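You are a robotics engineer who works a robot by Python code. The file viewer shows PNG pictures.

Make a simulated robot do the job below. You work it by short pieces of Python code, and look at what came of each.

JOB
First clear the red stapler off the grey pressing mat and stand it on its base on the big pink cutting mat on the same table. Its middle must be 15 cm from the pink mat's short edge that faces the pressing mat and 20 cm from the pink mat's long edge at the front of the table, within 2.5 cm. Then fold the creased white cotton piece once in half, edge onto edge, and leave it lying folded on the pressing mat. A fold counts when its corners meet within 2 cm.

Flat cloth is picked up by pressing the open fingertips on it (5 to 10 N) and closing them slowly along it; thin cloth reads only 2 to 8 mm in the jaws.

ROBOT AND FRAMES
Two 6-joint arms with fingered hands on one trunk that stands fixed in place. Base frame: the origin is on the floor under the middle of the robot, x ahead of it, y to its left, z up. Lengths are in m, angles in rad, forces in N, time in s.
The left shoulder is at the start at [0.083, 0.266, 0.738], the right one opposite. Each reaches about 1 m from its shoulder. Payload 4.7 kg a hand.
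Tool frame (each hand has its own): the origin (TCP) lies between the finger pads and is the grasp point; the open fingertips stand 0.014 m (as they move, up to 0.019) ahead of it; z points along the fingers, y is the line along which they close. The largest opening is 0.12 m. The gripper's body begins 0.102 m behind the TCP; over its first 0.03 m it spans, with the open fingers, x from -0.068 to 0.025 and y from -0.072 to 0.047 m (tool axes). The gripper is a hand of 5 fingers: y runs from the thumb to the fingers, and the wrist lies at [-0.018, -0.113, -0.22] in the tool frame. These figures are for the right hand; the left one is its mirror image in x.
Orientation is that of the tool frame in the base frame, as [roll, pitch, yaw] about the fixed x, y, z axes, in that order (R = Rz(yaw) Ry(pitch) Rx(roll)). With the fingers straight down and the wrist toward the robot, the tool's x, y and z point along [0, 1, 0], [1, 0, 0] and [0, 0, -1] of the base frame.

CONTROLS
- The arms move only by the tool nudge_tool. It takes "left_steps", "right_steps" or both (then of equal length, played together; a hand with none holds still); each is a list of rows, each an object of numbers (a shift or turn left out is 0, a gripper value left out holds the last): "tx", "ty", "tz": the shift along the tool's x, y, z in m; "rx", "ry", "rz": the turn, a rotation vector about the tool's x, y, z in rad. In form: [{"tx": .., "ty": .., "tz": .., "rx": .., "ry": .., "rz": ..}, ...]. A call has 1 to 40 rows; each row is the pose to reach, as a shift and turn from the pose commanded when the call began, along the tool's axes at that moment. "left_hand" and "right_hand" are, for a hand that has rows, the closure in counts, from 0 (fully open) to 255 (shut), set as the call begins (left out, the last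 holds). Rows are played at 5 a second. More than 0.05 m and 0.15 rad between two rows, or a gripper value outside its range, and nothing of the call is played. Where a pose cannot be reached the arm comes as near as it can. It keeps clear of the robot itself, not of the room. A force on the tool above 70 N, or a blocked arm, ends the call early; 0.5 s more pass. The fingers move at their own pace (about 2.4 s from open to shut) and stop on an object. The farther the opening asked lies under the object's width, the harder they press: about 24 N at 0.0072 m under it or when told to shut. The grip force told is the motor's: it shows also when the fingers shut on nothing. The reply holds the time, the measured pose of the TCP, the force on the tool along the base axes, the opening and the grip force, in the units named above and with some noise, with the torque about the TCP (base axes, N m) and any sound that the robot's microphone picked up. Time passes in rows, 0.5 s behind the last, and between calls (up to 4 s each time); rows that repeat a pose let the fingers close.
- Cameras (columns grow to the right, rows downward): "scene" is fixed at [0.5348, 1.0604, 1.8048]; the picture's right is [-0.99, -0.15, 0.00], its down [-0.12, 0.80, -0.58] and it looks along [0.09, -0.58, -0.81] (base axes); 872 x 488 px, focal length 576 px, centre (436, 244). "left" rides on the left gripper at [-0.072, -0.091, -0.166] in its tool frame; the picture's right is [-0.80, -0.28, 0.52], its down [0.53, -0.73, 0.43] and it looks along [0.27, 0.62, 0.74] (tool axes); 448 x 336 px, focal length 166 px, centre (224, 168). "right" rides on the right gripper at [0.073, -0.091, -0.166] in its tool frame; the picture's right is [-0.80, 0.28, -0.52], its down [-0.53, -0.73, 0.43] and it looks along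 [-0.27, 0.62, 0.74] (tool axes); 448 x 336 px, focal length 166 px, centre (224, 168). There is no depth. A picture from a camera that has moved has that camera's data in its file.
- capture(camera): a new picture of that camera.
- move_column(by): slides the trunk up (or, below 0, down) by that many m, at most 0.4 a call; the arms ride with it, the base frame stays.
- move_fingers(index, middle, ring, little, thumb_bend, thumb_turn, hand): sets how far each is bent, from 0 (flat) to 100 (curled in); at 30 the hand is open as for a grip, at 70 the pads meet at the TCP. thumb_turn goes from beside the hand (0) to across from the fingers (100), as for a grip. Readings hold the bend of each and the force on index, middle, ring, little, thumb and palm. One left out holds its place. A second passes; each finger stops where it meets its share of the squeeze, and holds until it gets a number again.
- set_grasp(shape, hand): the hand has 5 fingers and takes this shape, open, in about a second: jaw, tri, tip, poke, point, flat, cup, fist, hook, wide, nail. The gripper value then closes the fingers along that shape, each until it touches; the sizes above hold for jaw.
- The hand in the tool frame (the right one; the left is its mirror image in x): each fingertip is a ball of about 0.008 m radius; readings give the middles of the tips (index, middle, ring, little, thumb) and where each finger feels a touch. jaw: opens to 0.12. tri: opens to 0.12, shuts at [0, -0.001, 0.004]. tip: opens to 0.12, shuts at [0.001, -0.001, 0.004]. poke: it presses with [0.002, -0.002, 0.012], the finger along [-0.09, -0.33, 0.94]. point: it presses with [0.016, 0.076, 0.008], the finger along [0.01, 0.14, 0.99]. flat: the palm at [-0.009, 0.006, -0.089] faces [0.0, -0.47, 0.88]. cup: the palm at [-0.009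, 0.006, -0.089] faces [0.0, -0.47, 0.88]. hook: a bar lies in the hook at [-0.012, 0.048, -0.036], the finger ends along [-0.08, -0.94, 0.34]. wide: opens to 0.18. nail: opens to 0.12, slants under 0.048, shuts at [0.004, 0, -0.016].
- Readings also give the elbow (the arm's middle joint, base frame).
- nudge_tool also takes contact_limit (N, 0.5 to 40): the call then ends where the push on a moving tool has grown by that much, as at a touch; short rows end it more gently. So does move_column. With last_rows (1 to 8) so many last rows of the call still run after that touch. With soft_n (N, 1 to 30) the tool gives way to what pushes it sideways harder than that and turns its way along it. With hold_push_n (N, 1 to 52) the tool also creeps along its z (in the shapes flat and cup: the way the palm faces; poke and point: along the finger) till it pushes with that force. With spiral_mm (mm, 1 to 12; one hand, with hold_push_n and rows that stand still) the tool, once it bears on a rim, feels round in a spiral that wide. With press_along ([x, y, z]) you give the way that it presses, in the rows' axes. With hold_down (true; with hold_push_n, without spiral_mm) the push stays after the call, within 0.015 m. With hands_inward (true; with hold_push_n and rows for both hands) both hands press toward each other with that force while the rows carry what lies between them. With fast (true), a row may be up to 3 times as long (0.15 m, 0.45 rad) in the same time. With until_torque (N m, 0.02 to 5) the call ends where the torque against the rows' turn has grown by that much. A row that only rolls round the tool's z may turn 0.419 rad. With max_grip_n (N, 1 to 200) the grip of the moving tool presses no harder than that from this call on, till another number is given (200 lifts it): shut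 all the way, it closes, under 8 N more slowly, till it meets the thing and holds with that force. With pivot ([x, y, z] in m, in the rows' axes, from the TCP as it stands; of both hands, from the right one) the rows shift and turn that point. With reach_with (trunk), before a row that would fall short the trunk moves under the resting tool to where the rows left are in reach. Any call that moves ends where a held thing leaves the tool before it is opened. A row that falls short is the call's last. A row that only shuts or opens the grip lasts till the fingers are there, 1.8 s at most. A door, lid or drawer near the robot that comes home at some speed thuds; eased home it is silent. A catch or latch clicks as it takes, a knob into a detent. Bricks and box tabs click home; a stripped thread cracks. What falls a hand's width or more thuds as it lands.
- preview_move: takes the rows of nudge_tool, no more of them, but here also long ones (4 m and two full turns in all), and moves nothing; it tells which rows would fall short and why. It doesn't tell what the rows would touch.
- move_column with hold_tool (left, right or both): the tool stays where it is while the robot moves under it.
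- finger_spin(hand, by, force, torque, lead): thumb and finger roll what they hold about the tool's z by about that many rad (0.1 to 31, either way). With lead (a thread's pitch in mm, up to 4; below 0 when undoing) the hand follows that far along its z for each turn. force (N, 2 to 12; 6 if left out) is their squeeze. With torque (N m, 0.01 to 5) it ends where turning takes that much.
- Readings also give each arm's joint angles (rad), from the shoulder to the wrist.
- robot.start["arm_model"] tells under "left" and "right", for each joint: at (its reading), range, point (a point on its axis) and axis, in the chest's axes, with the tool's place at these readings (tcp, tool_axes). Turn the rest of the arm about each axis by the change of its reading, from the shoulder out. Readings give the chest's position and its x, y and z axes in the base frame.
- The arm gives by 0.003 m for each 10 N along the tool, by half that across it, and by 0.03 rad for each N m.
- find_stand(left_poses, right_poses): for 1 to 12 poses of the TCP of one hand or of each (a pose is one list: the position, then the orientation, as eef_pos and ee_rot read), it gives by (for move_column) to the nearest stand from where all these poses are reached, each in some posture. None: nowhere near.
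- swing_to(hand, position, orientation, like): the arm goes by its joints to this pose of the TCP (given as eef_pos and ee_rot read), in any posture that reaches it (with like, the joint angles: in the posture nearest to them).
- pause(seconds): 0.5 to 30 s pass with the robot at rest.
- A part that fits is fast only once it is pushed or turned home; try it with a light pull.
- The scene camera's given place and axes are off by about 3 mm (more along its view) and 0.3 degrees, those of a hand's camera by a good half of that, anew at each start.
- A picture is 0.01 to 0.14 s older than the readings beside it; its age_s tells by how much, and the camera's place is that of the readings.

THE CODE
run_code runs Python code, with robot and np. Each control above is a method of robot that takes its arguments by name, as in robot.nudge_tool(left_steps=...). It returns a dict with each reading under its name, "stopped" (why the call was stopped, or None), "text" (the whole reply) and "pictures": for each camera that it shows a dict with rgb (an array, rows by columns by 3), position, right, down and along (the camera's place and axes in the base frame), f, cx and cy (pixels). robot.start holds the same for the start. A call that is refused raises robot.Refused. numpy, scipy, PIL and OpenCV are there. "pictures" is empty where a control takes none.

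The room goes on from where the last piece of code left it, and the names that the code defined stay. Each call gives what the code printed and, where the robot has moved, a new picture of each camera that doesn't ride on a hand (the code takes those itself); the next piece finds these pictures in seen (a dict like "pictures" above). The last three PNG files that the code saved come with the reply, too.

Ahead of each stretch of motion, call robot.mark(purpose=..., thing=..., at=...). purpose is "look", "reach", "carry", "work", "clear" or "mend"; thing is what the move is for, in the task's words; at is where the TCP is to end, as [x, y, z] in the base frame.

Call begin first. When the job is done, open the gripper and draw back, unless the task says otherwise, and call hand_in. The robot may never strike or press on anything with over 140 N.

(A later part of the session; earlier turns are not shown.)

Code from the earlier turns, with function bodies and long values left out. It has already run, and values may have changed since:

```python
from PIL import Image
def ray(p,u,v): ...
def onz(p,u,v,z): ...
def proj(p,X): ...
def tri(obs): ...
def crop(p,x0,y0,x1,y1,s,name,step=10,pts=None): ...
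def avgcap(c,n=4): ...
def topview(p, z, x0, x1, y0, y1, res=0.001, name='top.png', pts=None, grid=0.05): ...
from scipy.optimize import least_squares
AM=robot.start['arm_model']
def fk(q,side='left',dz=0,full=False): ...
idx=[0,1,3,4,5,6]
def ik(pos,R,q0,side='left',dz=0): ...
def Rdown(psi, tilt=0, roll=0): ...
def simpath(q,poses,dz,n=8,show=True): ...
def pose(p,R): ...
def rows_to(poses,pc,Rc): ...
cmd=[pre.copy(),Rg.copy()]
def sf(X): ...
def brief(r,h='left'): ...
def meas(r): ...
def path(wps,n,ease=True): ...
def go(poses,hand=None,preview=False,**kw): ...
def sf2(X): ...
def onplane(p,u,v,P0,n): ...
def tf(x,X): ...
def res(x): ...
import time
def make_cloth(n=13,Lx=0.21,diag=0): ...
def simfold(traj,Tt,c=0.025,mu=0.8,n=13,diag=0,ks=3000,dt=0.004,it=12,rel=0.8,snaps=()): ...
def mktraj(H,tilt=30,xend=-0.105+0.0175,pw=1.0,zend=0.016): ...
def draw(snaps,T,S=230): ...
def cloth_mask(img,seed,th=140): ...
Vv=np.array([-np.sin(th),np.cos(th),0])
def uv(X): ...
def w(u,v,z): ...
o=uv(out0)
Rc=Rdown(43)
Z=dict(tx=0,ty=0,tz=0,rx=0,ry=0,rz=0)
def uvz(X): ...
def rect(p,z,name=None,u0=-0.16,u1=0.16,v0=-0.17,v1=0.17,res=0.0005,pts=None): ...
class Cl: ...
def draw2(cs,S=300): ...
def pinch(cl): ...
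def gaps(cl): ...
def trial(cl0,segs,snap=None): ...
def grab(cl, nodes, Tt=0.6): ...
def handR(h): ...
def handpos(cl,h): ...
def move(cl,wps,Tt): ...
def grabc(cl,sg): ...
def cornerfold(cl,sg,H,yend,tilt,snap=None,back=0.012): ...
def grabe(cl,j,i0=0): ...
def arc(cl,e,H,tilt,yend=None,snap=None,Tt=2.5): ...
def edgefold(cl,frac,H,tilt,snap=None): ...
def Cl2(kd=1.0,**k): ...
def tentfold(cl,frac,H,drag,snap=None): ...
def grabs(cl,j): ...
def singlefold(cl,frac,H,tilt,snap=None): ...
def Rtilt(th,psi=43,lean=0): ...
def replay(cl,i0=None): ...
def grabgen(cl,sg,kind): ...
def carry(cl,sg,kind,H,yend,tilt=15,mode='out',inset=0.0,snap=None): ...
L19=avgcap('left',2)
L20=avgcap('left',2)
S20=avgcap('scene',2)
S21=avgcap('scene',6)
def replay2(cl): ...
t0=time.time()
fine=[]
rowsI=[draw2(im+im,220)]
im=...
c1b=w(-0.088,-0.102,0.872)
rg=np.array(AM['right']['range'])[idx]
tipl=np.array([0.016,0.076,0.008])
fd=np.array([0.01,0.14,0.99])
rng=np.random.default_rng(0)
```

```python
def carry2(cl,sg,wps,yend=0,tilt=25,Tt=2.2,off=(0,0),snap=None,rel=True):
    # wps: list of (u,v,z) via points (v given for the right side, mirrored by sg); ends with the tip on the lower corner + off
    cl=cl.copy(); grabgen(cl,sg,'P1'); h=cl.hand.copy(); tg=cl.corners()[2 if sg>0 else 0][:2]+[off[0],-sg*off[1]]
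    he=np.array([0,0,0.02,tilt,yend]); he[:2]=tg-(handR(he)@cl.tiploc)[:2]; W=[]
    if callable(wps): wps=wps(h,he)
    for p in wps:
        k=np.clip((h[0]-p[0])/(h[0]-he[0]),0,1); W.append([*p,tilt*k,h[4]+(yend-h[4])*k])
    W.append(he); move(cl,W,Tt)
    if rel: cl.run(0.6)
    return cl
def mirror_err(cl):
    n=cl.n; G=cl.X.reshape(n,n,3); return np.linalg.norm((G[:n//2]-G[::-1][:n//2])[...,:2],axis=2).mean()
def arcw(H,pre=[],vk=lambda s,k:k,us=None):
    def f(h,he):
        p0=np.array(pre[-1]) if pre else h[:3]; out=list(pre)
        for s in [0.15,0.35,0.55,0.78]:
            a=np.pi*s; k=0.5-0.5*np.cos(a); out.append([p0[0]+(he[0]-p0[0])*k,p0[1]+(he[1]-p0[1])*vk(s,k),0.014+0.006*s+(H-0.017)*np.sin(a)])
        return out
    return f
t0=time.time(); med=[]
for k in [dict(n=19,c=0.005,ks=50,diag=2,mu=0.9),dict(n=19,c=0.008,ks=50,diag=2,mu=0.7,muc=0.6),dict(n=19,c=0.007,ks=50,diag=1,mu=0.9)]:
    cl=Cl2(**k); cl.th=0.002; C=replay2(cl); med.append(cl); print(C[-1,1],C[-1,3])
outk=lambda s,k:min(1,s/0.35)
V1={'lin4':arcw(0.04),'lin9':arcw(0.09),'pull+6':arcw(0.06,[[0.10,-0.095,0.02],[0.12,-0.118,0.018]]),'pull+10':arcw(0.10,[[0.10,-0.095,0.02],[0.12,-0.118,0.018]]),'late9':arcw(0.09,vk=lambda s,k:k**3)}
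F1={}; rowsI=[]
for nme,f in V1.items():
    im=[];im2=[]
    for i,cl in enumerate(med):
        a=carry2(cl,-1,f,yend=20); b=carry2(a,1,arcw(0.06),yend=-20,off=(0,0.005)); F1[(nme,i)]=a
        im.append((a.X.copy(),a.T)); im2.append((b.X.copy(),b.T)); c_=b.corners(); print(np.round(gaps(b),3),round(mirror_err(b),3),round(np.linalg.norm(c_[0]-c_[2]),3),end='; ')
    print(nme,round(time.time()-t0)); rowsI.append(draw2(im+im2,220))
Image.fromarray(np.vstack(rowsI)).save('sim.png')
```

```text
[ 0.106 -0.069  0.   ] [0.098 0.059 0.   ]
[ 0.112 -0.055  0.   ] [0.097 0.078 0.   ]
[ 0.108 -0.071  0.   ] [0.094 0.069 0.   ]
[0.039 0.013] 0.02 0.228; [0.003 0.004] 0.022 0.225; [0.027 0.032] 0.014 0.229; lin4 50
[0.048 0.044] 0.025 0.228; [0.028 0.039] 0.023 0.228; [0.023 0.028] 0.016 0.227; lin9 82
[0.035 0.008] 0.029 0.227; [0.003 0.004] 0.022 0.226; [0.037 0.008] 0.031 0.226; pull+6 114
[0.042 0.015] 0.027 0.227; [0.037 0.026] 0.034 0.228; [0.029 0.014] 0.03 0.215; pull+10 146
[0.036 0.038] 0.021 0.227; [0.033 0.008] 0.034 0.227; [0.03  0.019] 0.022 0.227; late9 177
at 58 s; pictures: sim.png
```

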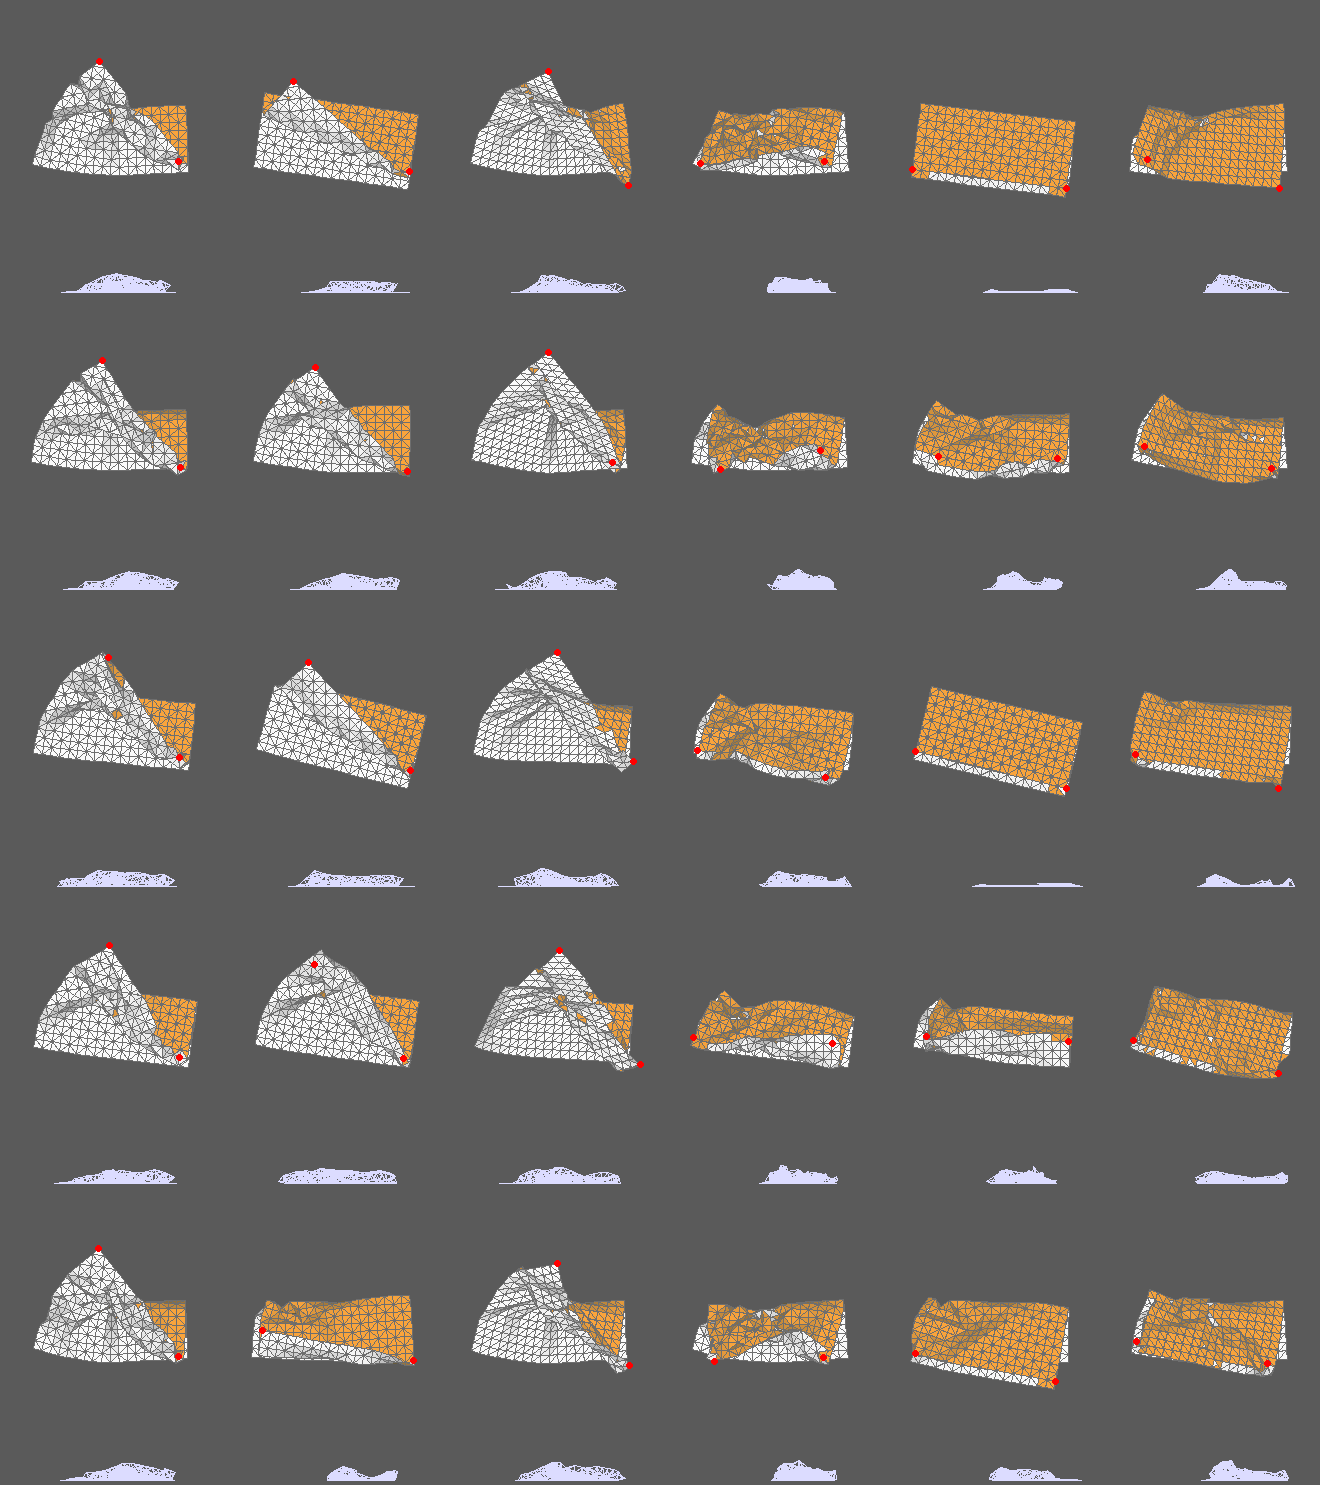

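```python
pc2=w(0.0725,-0.074,0.874)
robot.mark(purpose='reach',thing='far right corner of the white cotton piece',at=pc2.tolist())
r=robot.set_grasp(shape='tip',hand='left'); brief(r)
r=go(path([(w(0.069,-0.064,0.925),Rc),(w(0.0725,-0.074,0.898),Rc)],9),hand=206); brief(r)
L22=avgcap('left',2); crop(L22,170,130,330,280,7,'a.png',10)
pm,Rm=meas(r); tips=np.array([pm+Rm@np.array(t) for t in r['left_fingertips']]); print(np.c_[uv(tips),tips[:,2]])
```

```text
t 59.3 stopped None
   eef_pos [0.6634, 0.7472, 0.9374]
   ee_rot [-3.138, -0.001, 2.327]
   ft_force [-0.6, 0.5, -0.1]
   wrist_torque [0.03, -0.03, -0.03]
   opening 0.1173
   finger_force 0.1
   bend [30.0, 91.0, 93.0, 94.0, 26.0, 99.0]
   finger forces [0.0, 0.0, 0.1, 0.0, 0.1, 0.0]
   fingertips [[-0.0001, 0.067, 0.0043], [0.01, -0.0045, -0.0539], [0.0291, -0.0083, -0.0618], [0.0442, -0.0105, -0.0687], [-0.0001, -0.0683, 0.0029]]
   joint angles [0.602, 1.15, 0.0, 1.332, 0.682, -1.524, 0.618]
t 61.7 stopped None
   eef_pos [0.7011, 0.7239, 0.8945]
   ee_rot [-3.138, -0.001, 2.327]
   ft_force [0.1, -0.1, 0.2]
   wrist_torque [0.01, 0.0, 0.03]
   opening 0.0224
   finger_force 0.2
   bend [64.0, 93.0, 95.0, 96.0, 63.0, 100.0]
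   finger forces [0.1, 0.1, 0.0, 0.0, 0.0, 0.0]
   fingertips [[-0.0012, 0.0182, 0.0042], [0.0106, -0.0043, -0.0557], [0.0304, -0.0081, -0.0661], [0.0433, -0.0104, -0.0732], [0.0003, -0.0206, 0.0037]]
   joint angles [0.649, 1.021, 0.0, 1.26, 0.55, -1.491, 0.599]
  > left joints allow a turn about the tool's z of: [1.222, -1.396]
[[ 0.092 -0.074  0.89 ]
 [ 0.07  -0.063  0.95 ]
 [ 0.066 -0.043  0.961]
 [ 0.064 -0.03   0.968]
 [ 0.053 -0.073  0.891]]
at 62 s; pictures: scene, a.png
```

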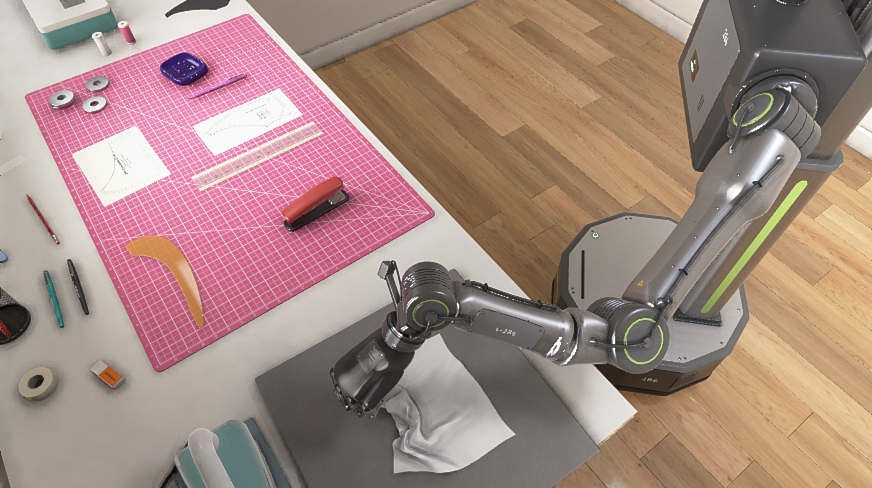

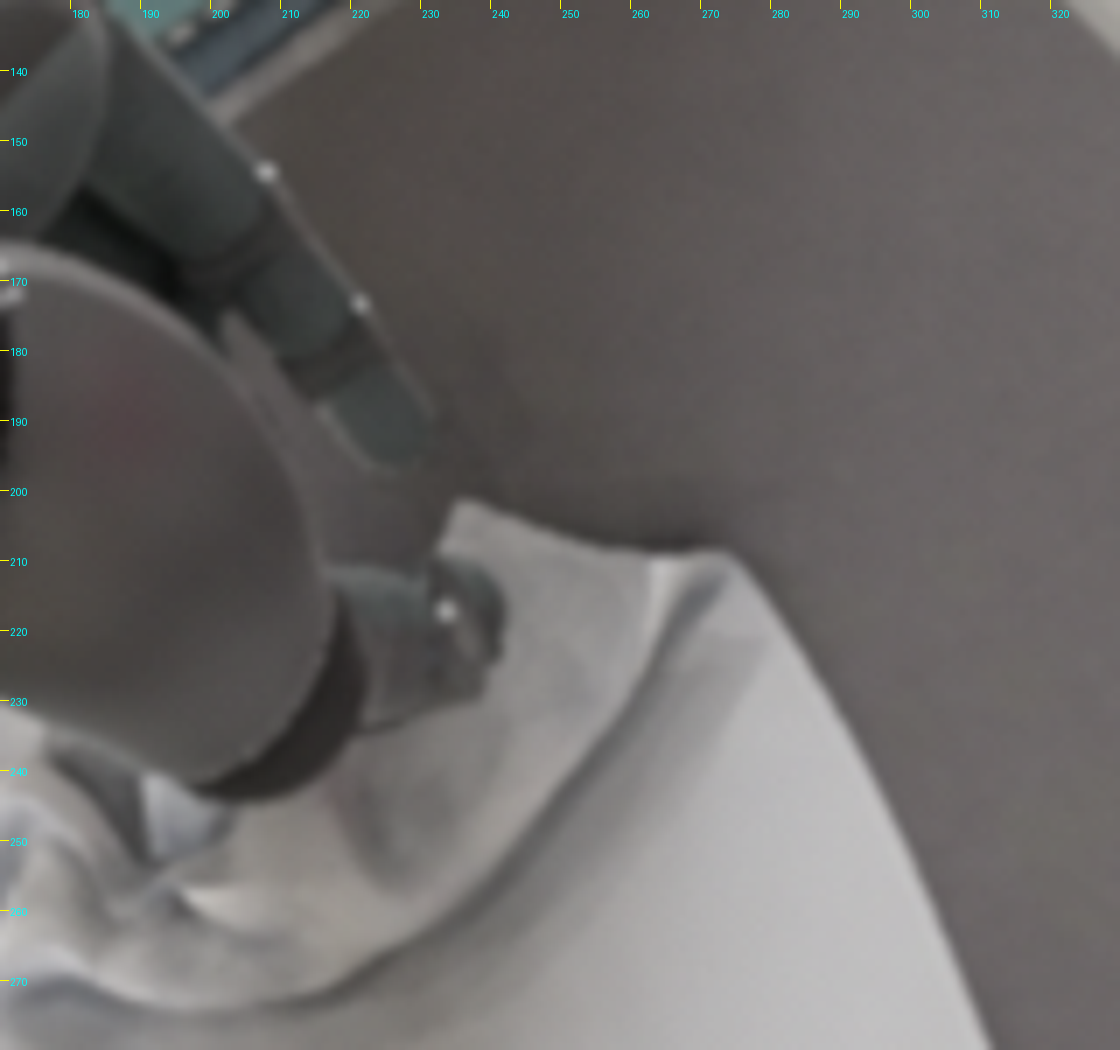

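```python
print(uv(onz(L22,235.5,201,0.862)),tri([(L19,274.3,158),(L20,269.3,188.7),(L22,235.5,201)]))
cmd[0],cmd[1]=meas(r)
zs=[0.891,0.886,0.882,0.879]+list(np.arange(0.8775,0.866,-0.0015))
r=go([(w(0.072,-0.0735,z),Rc) for z in zs],contact_limit=4); brief(r)
robot.mark(purpose='work',thing='far right corner of the white cotton piece',at=pc2.tolist())
r=robot.nudge_tool(left_steps=[Z]*3,hold_push_n=6); brief(r)
L23=avgcap('left',2); crop(L23,190,150,290,250,10,'a.png',10)
if 3.5<r['left_ft_force'][2]<12:
    r=robot.nudge_tool(left_steps=[Z]*6,hold_push_n=6,left_hand=255); brief(r)
cmd[0],cmd[1]=meas(r)
L24=avgcap('left',2); crop(L24,190,150,290,250,10,'b.png',10)
```

```text
[ 0.088 -0.074] (array([0.711, 0.732, 0.863]), [array([ 0.1, -0.1]), array([-0.1,  0.2]), array([ 0.1, -0.1])])
t 64.1 stopped stopped in row 10 (left hand): the force on the tool changed by as much as was asked; the commanded pose now lies on the row's line, as far along as the tool got
   eef_pos [0.7011, 0.7214, 0.8762]
   ee_rot [-3.139, 0.003, 2.321]
   ft_force [-0.4, -0.2, 2.3]
   wrist_torque [-0.07, 0.04, -0.02]
   opening 0.023
   finger_force 0.0
   bend [62.0, 93.0, 95.0, 96.0, 63.0, 100.0]
   finger forces [0.0, 0.0, 0.1, 0.1, 0.1, 0.0]
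   fingertips [[0.0003, 0.0185, 0.0048], [0.0106, -0.0043, -0.0557], [0.0304, -0.0081, -0.0661], [0.0433, -0.0104, -0.0732], [0.0003, -0.0207, 0.0035]]
   joint angles [0.621, 1.007, 0.0, 1.264, 0.548, -1.461, 0.602]
  > left joints allow a turn about the tool's z of: [1.222, -1.396]
  > stopped in row 10 (left hand): the force on the tool changed by as much as was asked; the commanded pose now lies on the row's line, as far along as the tool got
t 65.1 stopped None
   eef_pos [0.7013, 0.7218, 0.8761]
   ee_rot [-3.139, 0.002, 2.318]
   ft_force [-0.2, -0.8, 5.7]
   wrist_torque [-0.12, 0.07, 0.0]
   opening 0.0234
   finger_force 0.0
   bend [62.0, 93.0, 95.0, 96.0, 62.0, 100.0]
   finger forces [0.3, 0.1, 0.1, 0.0, 0.3, 0.0]
   fingertips [[0.0003, 0.0185, 0.0048], [0.0106, -0.0043, -0.0557], [0.0304, -0.0081, -0.0661], [0.0433, -0.0104, -0.0732], [0.0003, -0.0207, 0.0035]]
   joint angles [0.621, 1.007, 0.0, 1.258, 0.548, -1.457, 0.6]
  > left joints allow a turn about the tool's z of: [1.222, -1.396]
t 67.0 stopped None
   eef_pos [0.7017, 0.7229, 0.876]
   ee_rot [-3.141, 0.005, 2.32]
   ft_force [1.1, -0.5, 5.3]
   wrist_torque [-0.03, -0.02, 0.03]
   opening 0.0
   finger_force 23.8
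   bend [68.0, 95.0, 97.0, 98.0, 70.0, 100.0]
   finger forces [0.0, 0.0, 0.1, 0.0, 0.0, 0.1]
   fingertips [[-0.0015, 0.0051, 0.0047], [0.01, -0.0048, -0.0611], [0.0298, -0.0081, -0.07], [0.0435, -0.0084, -0.0759], [0.0003, -0.0056, 0.004]]
   joint angles [0.62, 1.007, 0.0, 1.264, 0.546, -1.456, 0.604]
  > left joints allow a turn about the tool's z of: [1.222, -1.396]
at 67 s; pictures: scene, a.png, b.png
```

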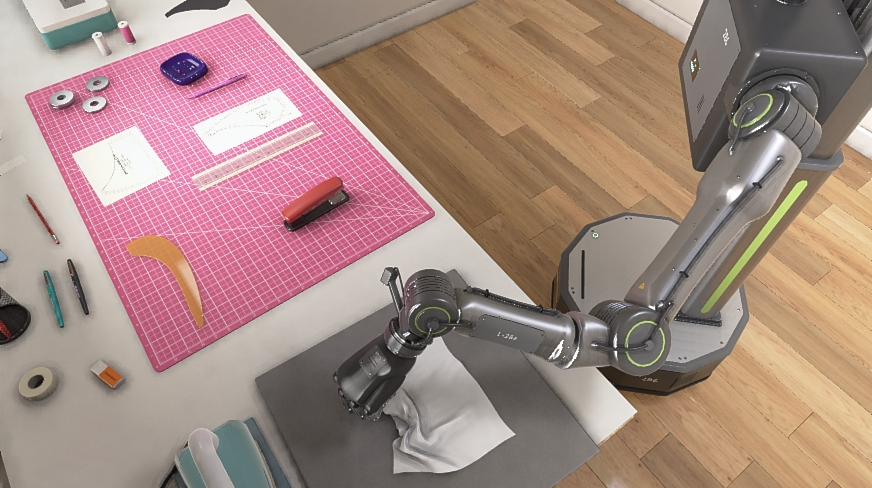

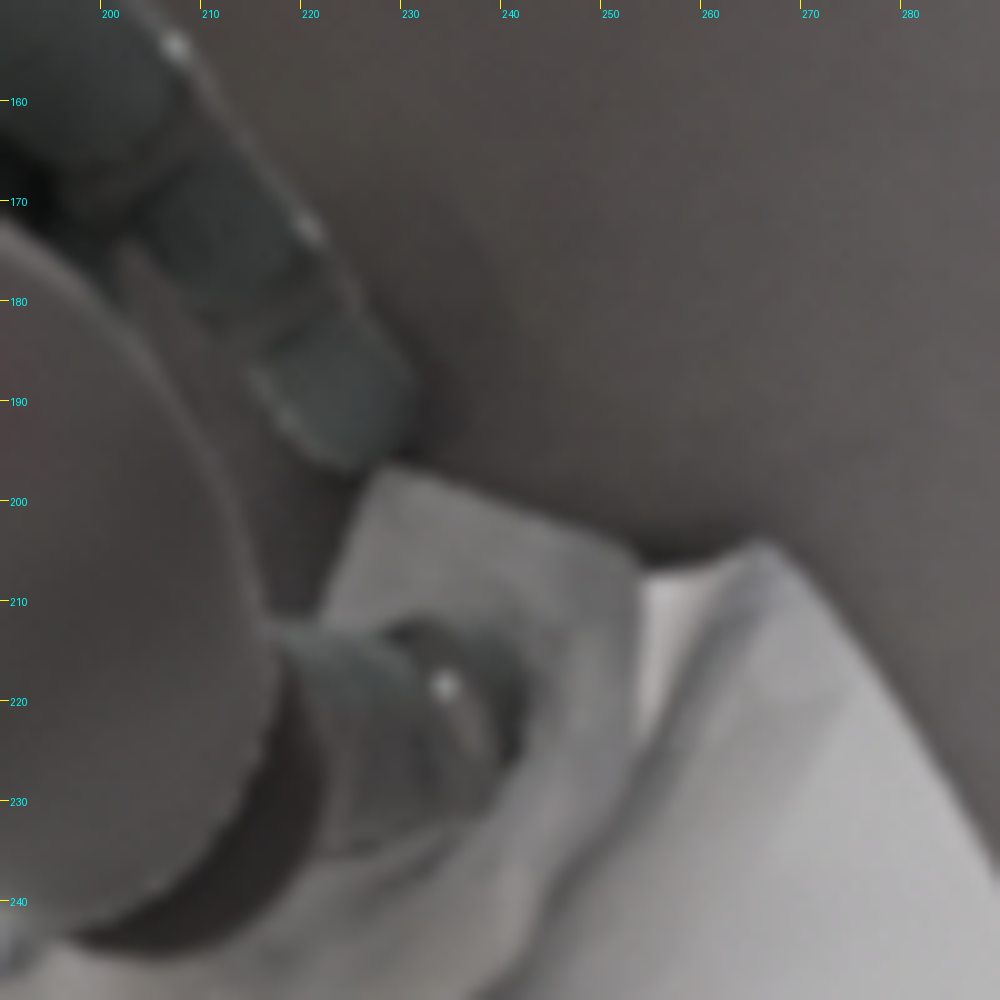

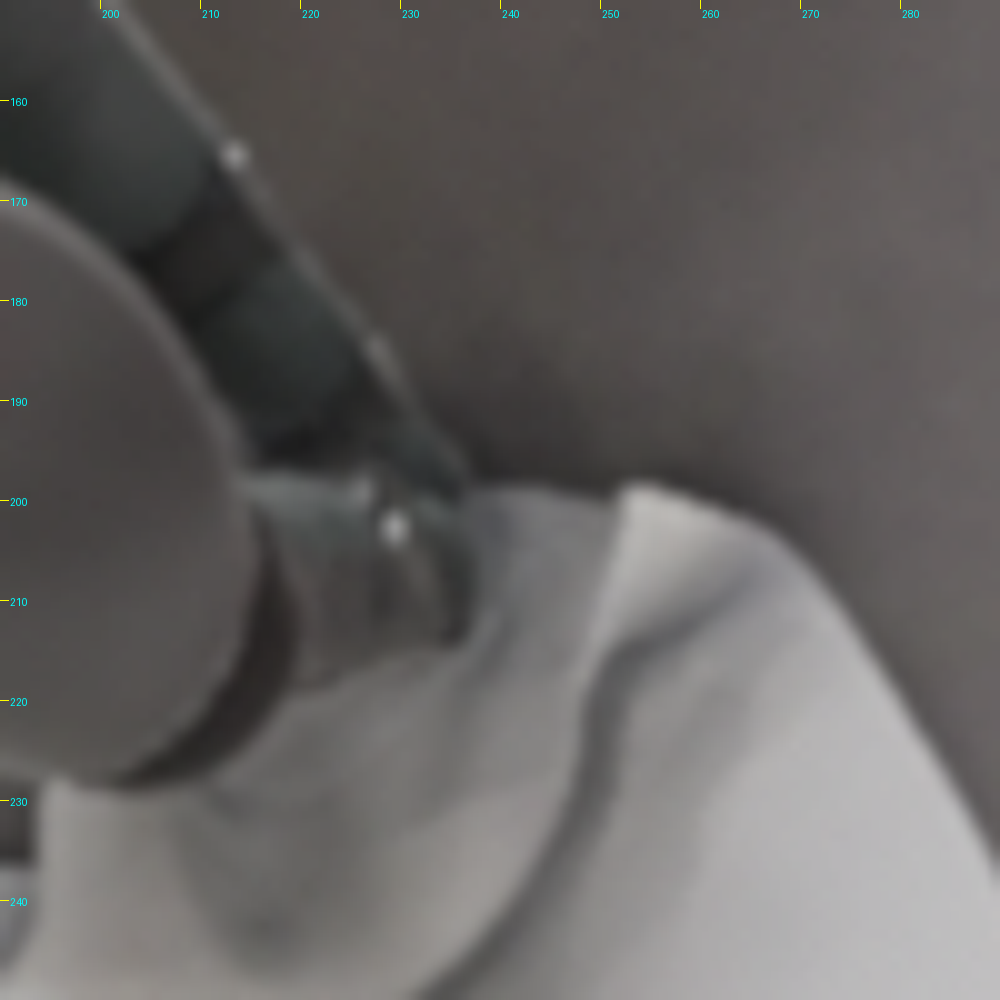

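```python
robot.mark(purpose='work',thing='far right corner of the white cotton piece',at=w(-0.095,-0.11,0.882).tolist())
r=go(path([(w(0.071,-0.076,0.89),Rc),(w(0.055,-0.084,0.903),Rtilt(4,45))],7)); brief(r)
L25=avgcap('left',2); crop(L25,170,130,330,280,7,'a.png',10)
S25=avgcap('scene',2); crop(S25,320,300,560,488,5,'c.png',10)
```

```text
t 69.0 stopped None
   eef_pos [0.6938, 0.7008, 0.9003]
   ee_rot [3.072, -0.003, 2.36]
   ft_force [-0.1, 0.2, 0.4]
   wrist_torque [-0.03, 0.0, -0.03]
   opening 0.0
   finger_force 24.3
   bend [68.0, 96.0, 98.0, 99.0, 70.0, 100.0]
   finger forces [0.0, 0.1, 0.0, 0.0, 0.0, 0.0]
   fingertips [[-0.0018, 0.0055, 0.0048], [0.01, -0.0041, -0.0609], [0.0285, -0.0067, -0.0716], [0.0435, -0.0092, -0.0781], [0.0003, -0.0056, 0.004]]
   joint angles [0.586, 1.014, 0.0, 1.426, 0.485, -1.532, 0.717]
  > left joints allow a turn about the tool's z of: [1.571, -1.222]
at 70 s; pictures: scene, a.png, c.png
```

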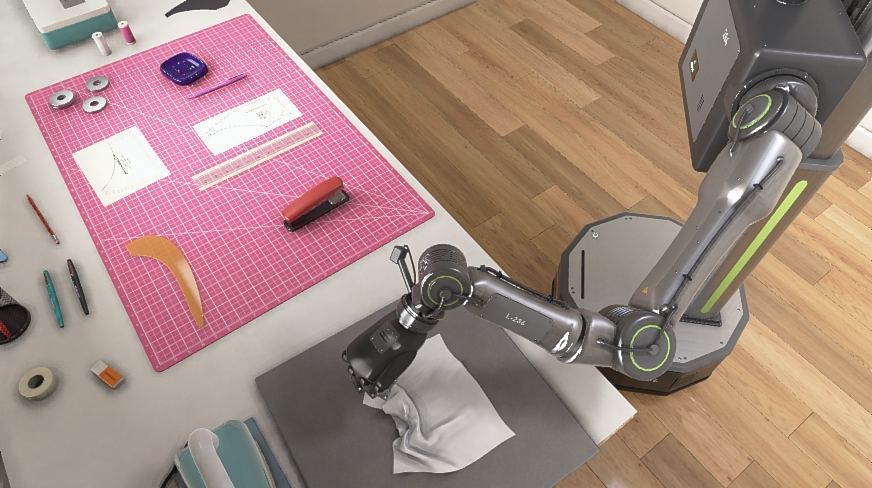

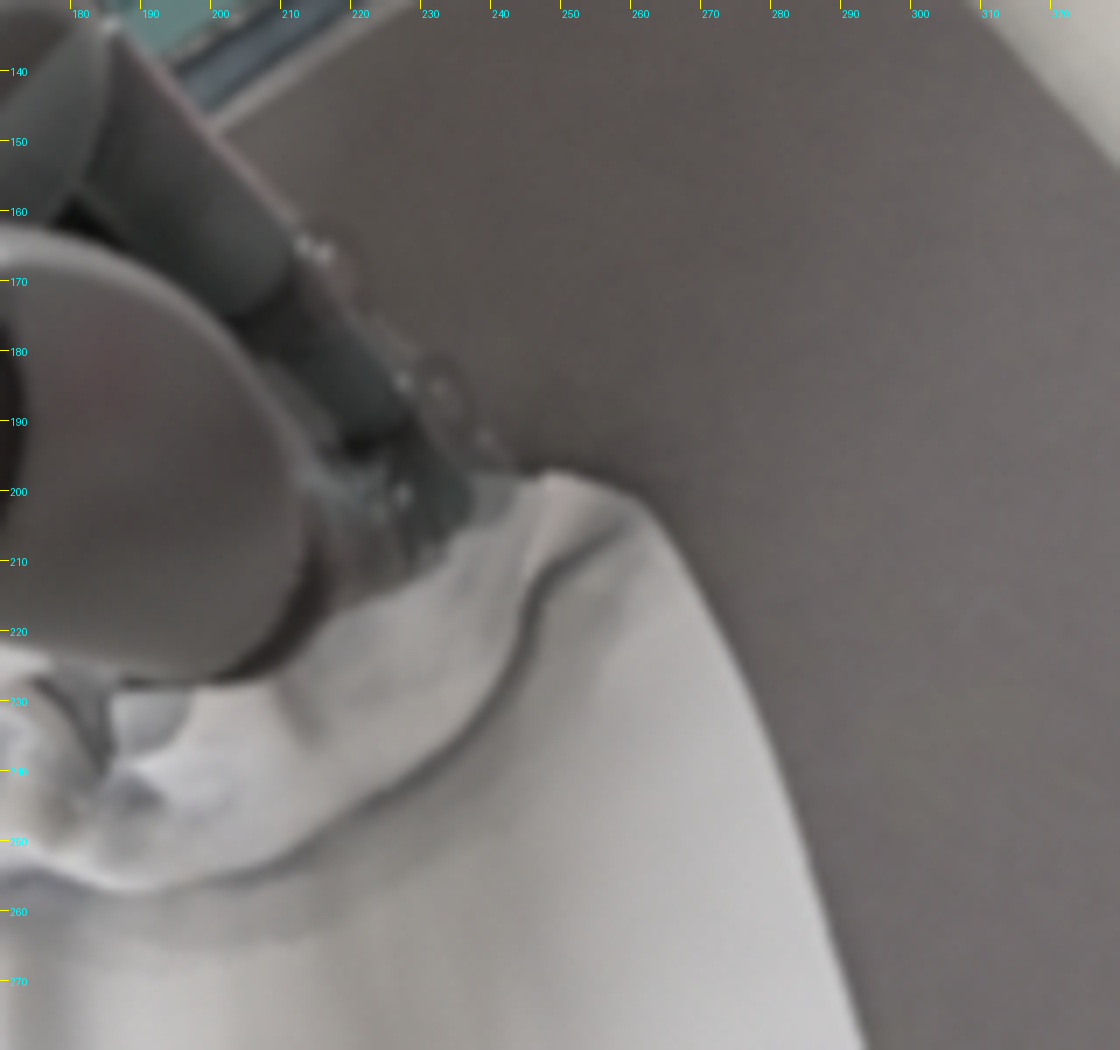

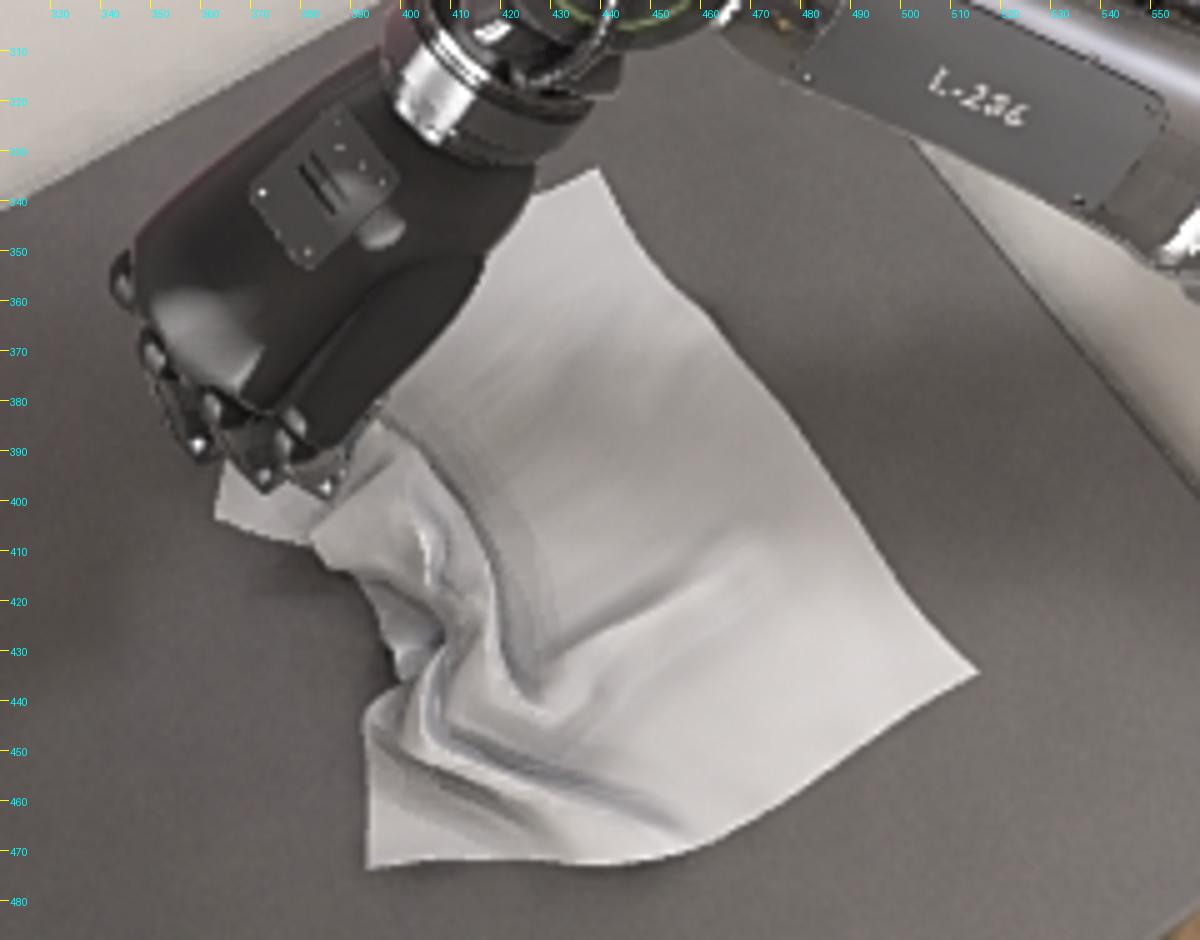

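```python
L26=avgcap('left',1); crop(L26,170,130,330,280,7,'a.png',10)
S26=avgcap('scene',4); crop(S26,340,350,440,450,10,'c.png',10)
print(uv(onz(S26,362.8,403.6,0.863)),uv(onz(S26,439.7,333.5,0.862)))
Image.fromarray(np.hstack([rect(L23,0.863,u0=0,u1=0.14,v0=-0.14,v1=0,res=0.00025),rect(L24,0.863,u0=0,u1=0.14,v0=-0.14,v1=0,res=0.00025),rect(S26,0.863,u0=0,u1=0.14,v0=-0.14,v1=0,res=0.00025)])).save('b.png')
```

```text
[ 0.088 -0.07 ] [-0.093 -0.106]
at 70 s; pictures: a.png, c.png, b.png
```

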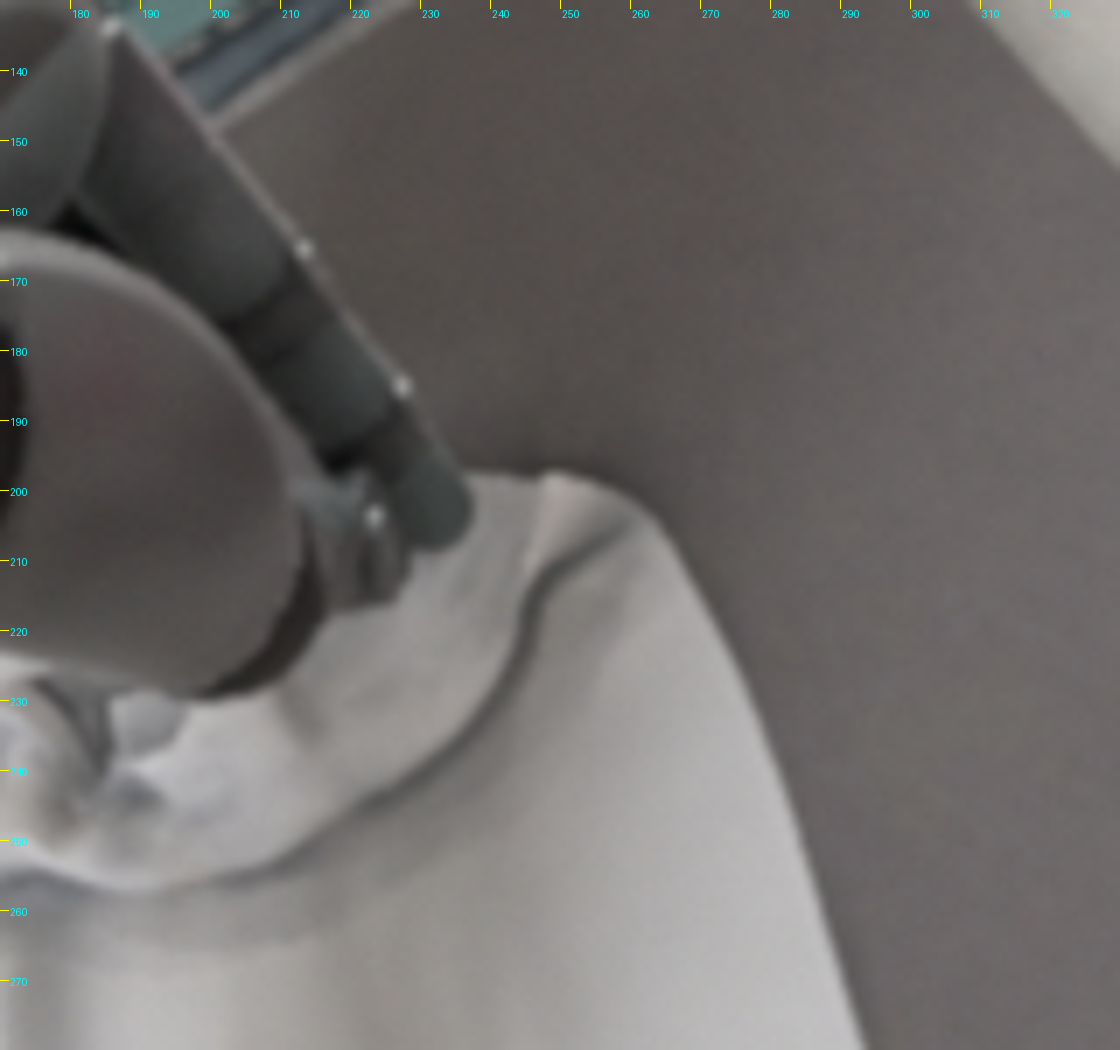

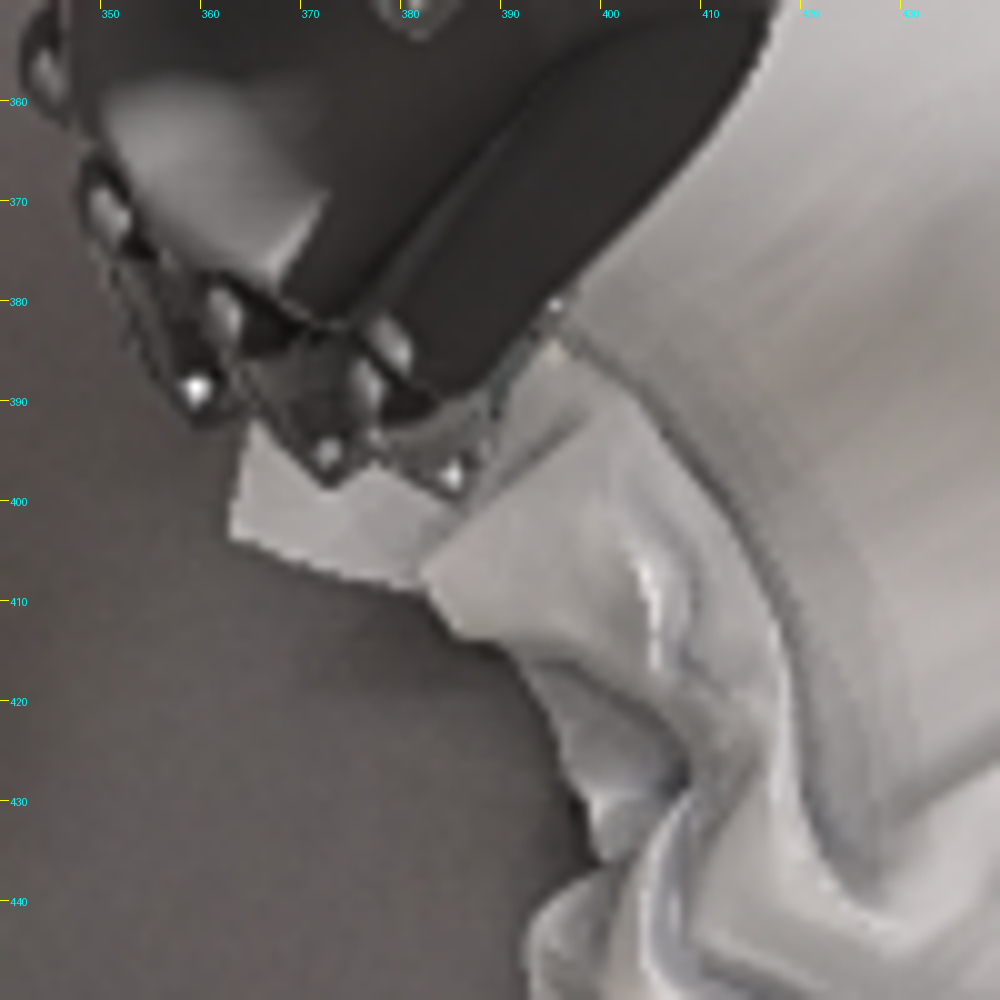

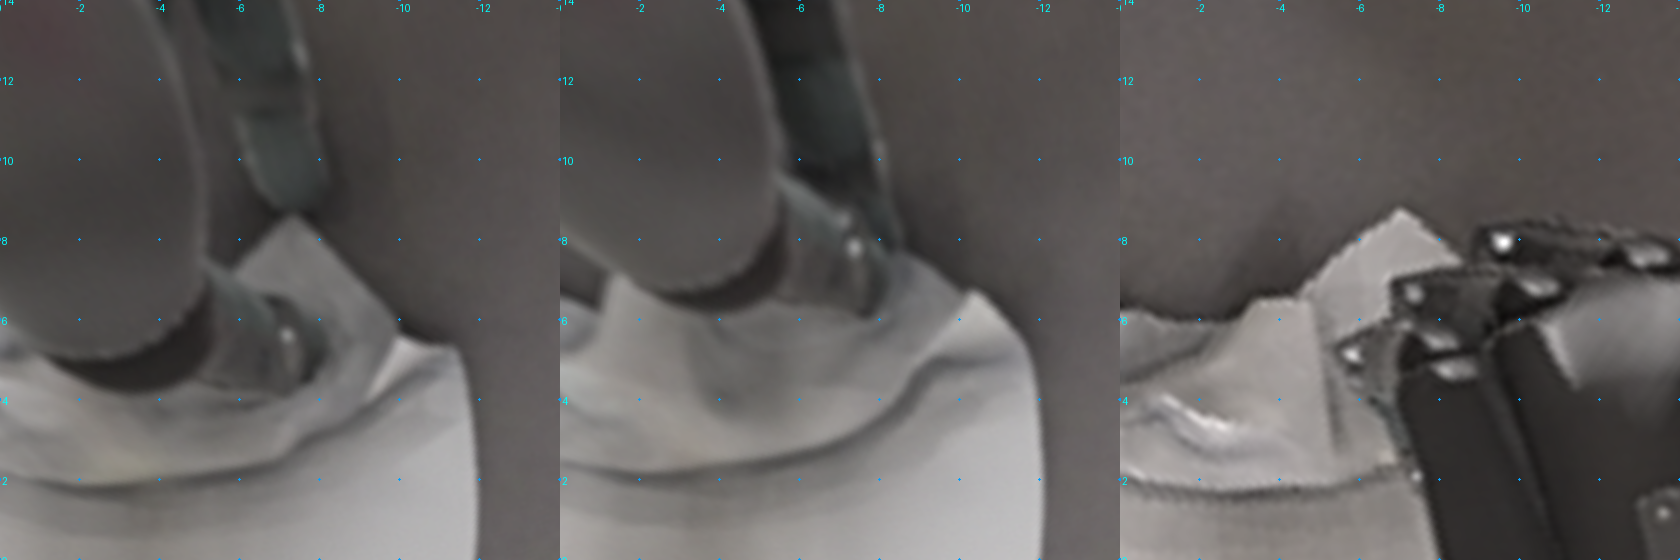

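```python
IDX=np.array([0.0,0.021,0.0047])
def tcp_for_index(u,v,zc,R): return w(u,v,zc)-R@IDX
Ra=Rtilt(-12)
robot.mark(purpose='mend',thing='far right corner of the white cotton piece',at=tcp_for_index(0.082,-0.07,0.871,Ra).tolist())
cmd[0],cmd[1]=meas(r)
r=go(path([(tcp_for_index(0.081,-0.071,0.886,Ra),Ra)],7),hand=196,max_grip_n=7.5); brief(r)
L27=avgcap('left',2); crop(L27,190,150,290,250,10,'a.png',10)
pm,Rm=meas(r); tips=np.array([pm+Rm@np.array(t) for t in r['left_fingertips']]); print(np.c_[uv(tips),tips[:,2]][[0,4]])
```

```text
t 72.2 stopped None
   eef_pos [0.6909, 0.7171, 0.8949]
   ee_rot [-2.935, 0.004, 2.318]
   ft_force [-0.3, 0.9, -1.0]
   wrist_torque [0.01, 0.03, 0.03]
   opening 0.0256
   finger_force 0.1
   bend [61.0, 93.0, 95.0, 96.0, 62.0, 100.0]
   finger forces [0.1, 0.0, 0.1, 0.1, 0.1, 0.0]
   fingertips [[-0.0011, 0.0213, 0.0049], [0.0102, -0.0053, -0.0565], [0.0301, -0.0081, -0.0661], [0.0435, -0.0095, -0.0736], [-0.0007, -0.0234, 0.0043]]
   joint angles [0.763, 1.014, 0.0, 1.075, 0.627, -1.614, 0.478]
  > left joints allow a turn about the tool's z of: [1.047, -1.047]
[[ 0.082 -0.072  0.886]
 [ 0.038 -0.072  0.895]]
at 72 s; pictures: scene, a.png
```

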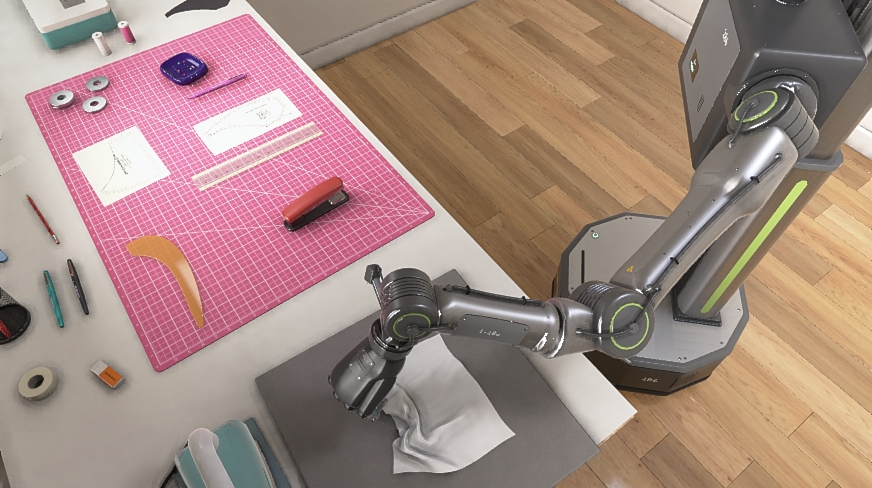

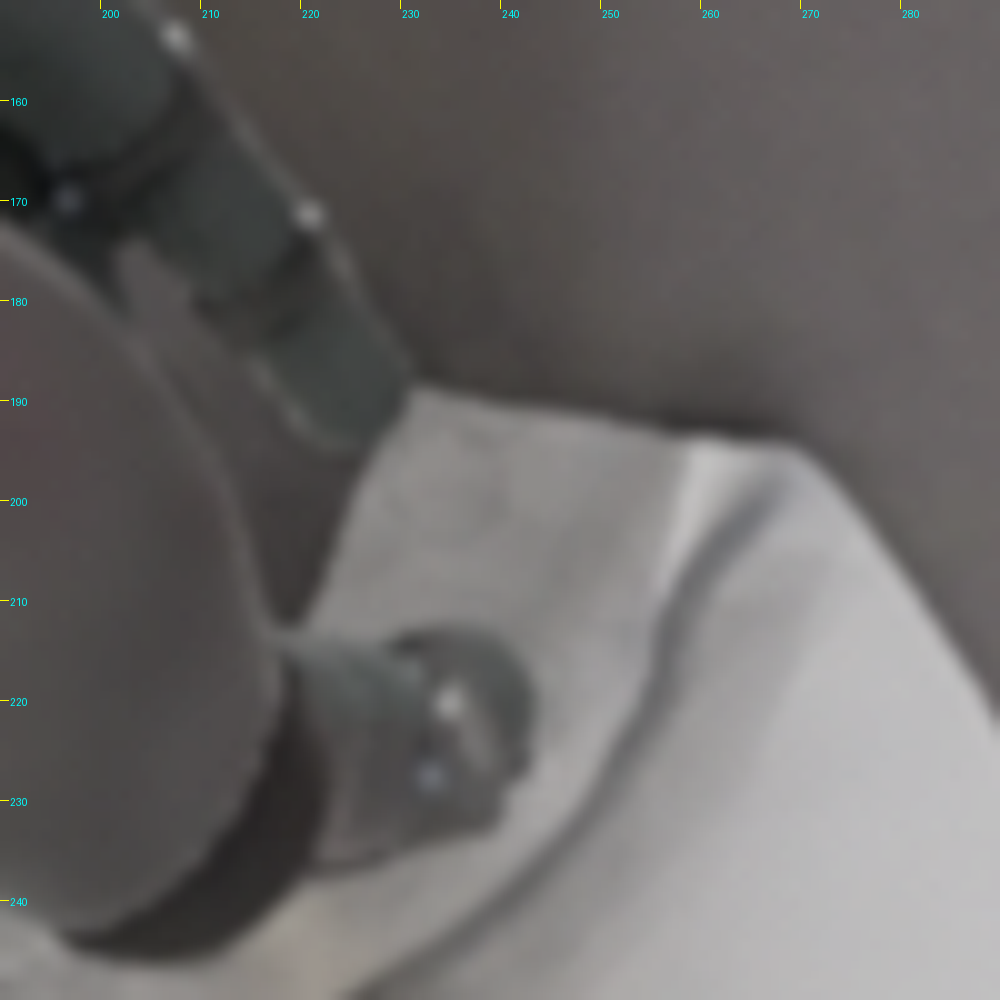

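```python
tp=uv(onz(L27,231,188.3,0.863)); print('tip',tp)
ui,vi=tp[0]-0.008,tp[1]+0.001
zs=[0.882,0.878,0.8755]+list(np.arange(0.874,0.862,-0.0015))
r=go([(tcp_for_index(ui,vi,z,Ra),Ra) for z in zs],contact_limit=3); brief(r)
pm,Rm=meas(r); tips=np.array([pm+Rm@np.array(t) for t in r['left_fingertips']]); print(np.c_[uv(tips),tips[:,2]][[0,4]])
zi=tips[0,2]
L28=avgcap('left',1); crop(L28,190,150,290,250,10,'a.png',10)
if r['stopped']:
    Rb=Rtilt(-5)
    ps=path([(tcp_for_index(ui+0.012,vi-0.004,zi,Rtilt(-11)),Rtilt(-11)),(tcp_for_index(ui+0.02,vi-0.007,zi,Rb),Rb)],9)
    r=go(ps+[ps[-1]]*2,hold_push_n=4,press_along=(cmd[1].T@np.array([0,0,-1.])).tolist()); brief(r)
    pm,Rm=meas(r); tips=np.array([pm+Rm@np.array(t) for t in r['left_fingertips']]); print(np.c_[uv(tips),tips[:,2]][[0,4]])
    F=np.array(r['left_ft_force']); Tq=np.array(r['left_wrist_torque']); print('lever along u',-(Tq@Vv)/F[2])
    L29=avgcap('left',2); crop(L29,190,150,290,250,10,'b.png',10)
```

```text
tip [ 0.089 -0.073]
t 74.3 stopped stopped in row 8 (left hand): the force on the tool changed by as much as was asked; the commanded pose now lies on the row's line, as far along as the tool got
   eef_pos [0.6924, 0.7173, 0.8807]
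   ee_rot [-2.933, 0.002, 2.318]
   ft_force [-0.7, 1.4, 1.9]
   wrist_torque [0.0, -0.04, -0.01]
   opening 0.0267
   finger_force 0.0
   bend [61.0, 93.0, 95.0, 96.0, 62.0, 100.0]
   finger forces [0.5, 0.1, 0.0, 0.1, 0.1, 0.0]
   fingertips [[-0.0009, 0.0216, 0.0035], [0.0102, -0.0053, -0.0565], [0.029, -0.01, -0.0665], [0.0435, -0.0095, -0.0736], [-0.0007, -0.0234, 0.0043]]
   joint angles [0.747, 1.0, 0.0, 1.068, 0.618, -1.593, 0.48]
  > left_touch: [[-0.0028, 0.0229, 0.0142], -, -, -, -]
  > left joints allow a turn about the tool's z of: [1.047, -1.047]
  > stopped in row 8 (left hand): the force on the tool changed by as much as was asked; the commanded pose now lies on the row's line, as far along as the tool got
[[ 0.084 -0.073  0.873]
 [ 0.039 -0.073  0.881]]
t 77.1 stopped None
   eef_pos [0.7087, 0.7231, 0.8788]
   ee_rot [-3.059, 0.001, 2.323]
   ft_force [0.7, -0.8, 4.0]
   wrist_torque [0.06, -0.1, -0.06]
   opening 0.026
   finger_force 0.2
   bend [60.0, 93.0, 95.0, 96.0, 62.0, 100.0]
   finger forces [2.3, 0.0, 0.0, 0.1, 0.0, 0.0]
   fingertips [[0.0002, 0.0224, 0.0046], [0.0102, -0.0053, -0.0565], [0.029, -0.01, -0.0665], [0.0435, -0.0095, -0.0736], [-0.0007, -0.0234, 0.0043]]
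   joint angles [0.712, 0.986, 0.0, 1.124, 0.553, -1.497, 0.522]
  > left_touch: [[-0.0035, 0.0246, 0.0147], -, -, -, -]
  > left joints allow a turn about the tool's z of: [1.047, -1.222]
[[ 0.101 -0.079  0.872]
 [ 0.055 -0.08   0.876]]
lever along u 0.02851381794141674
at 77 s; pictures: scene, a.png, b.png
```

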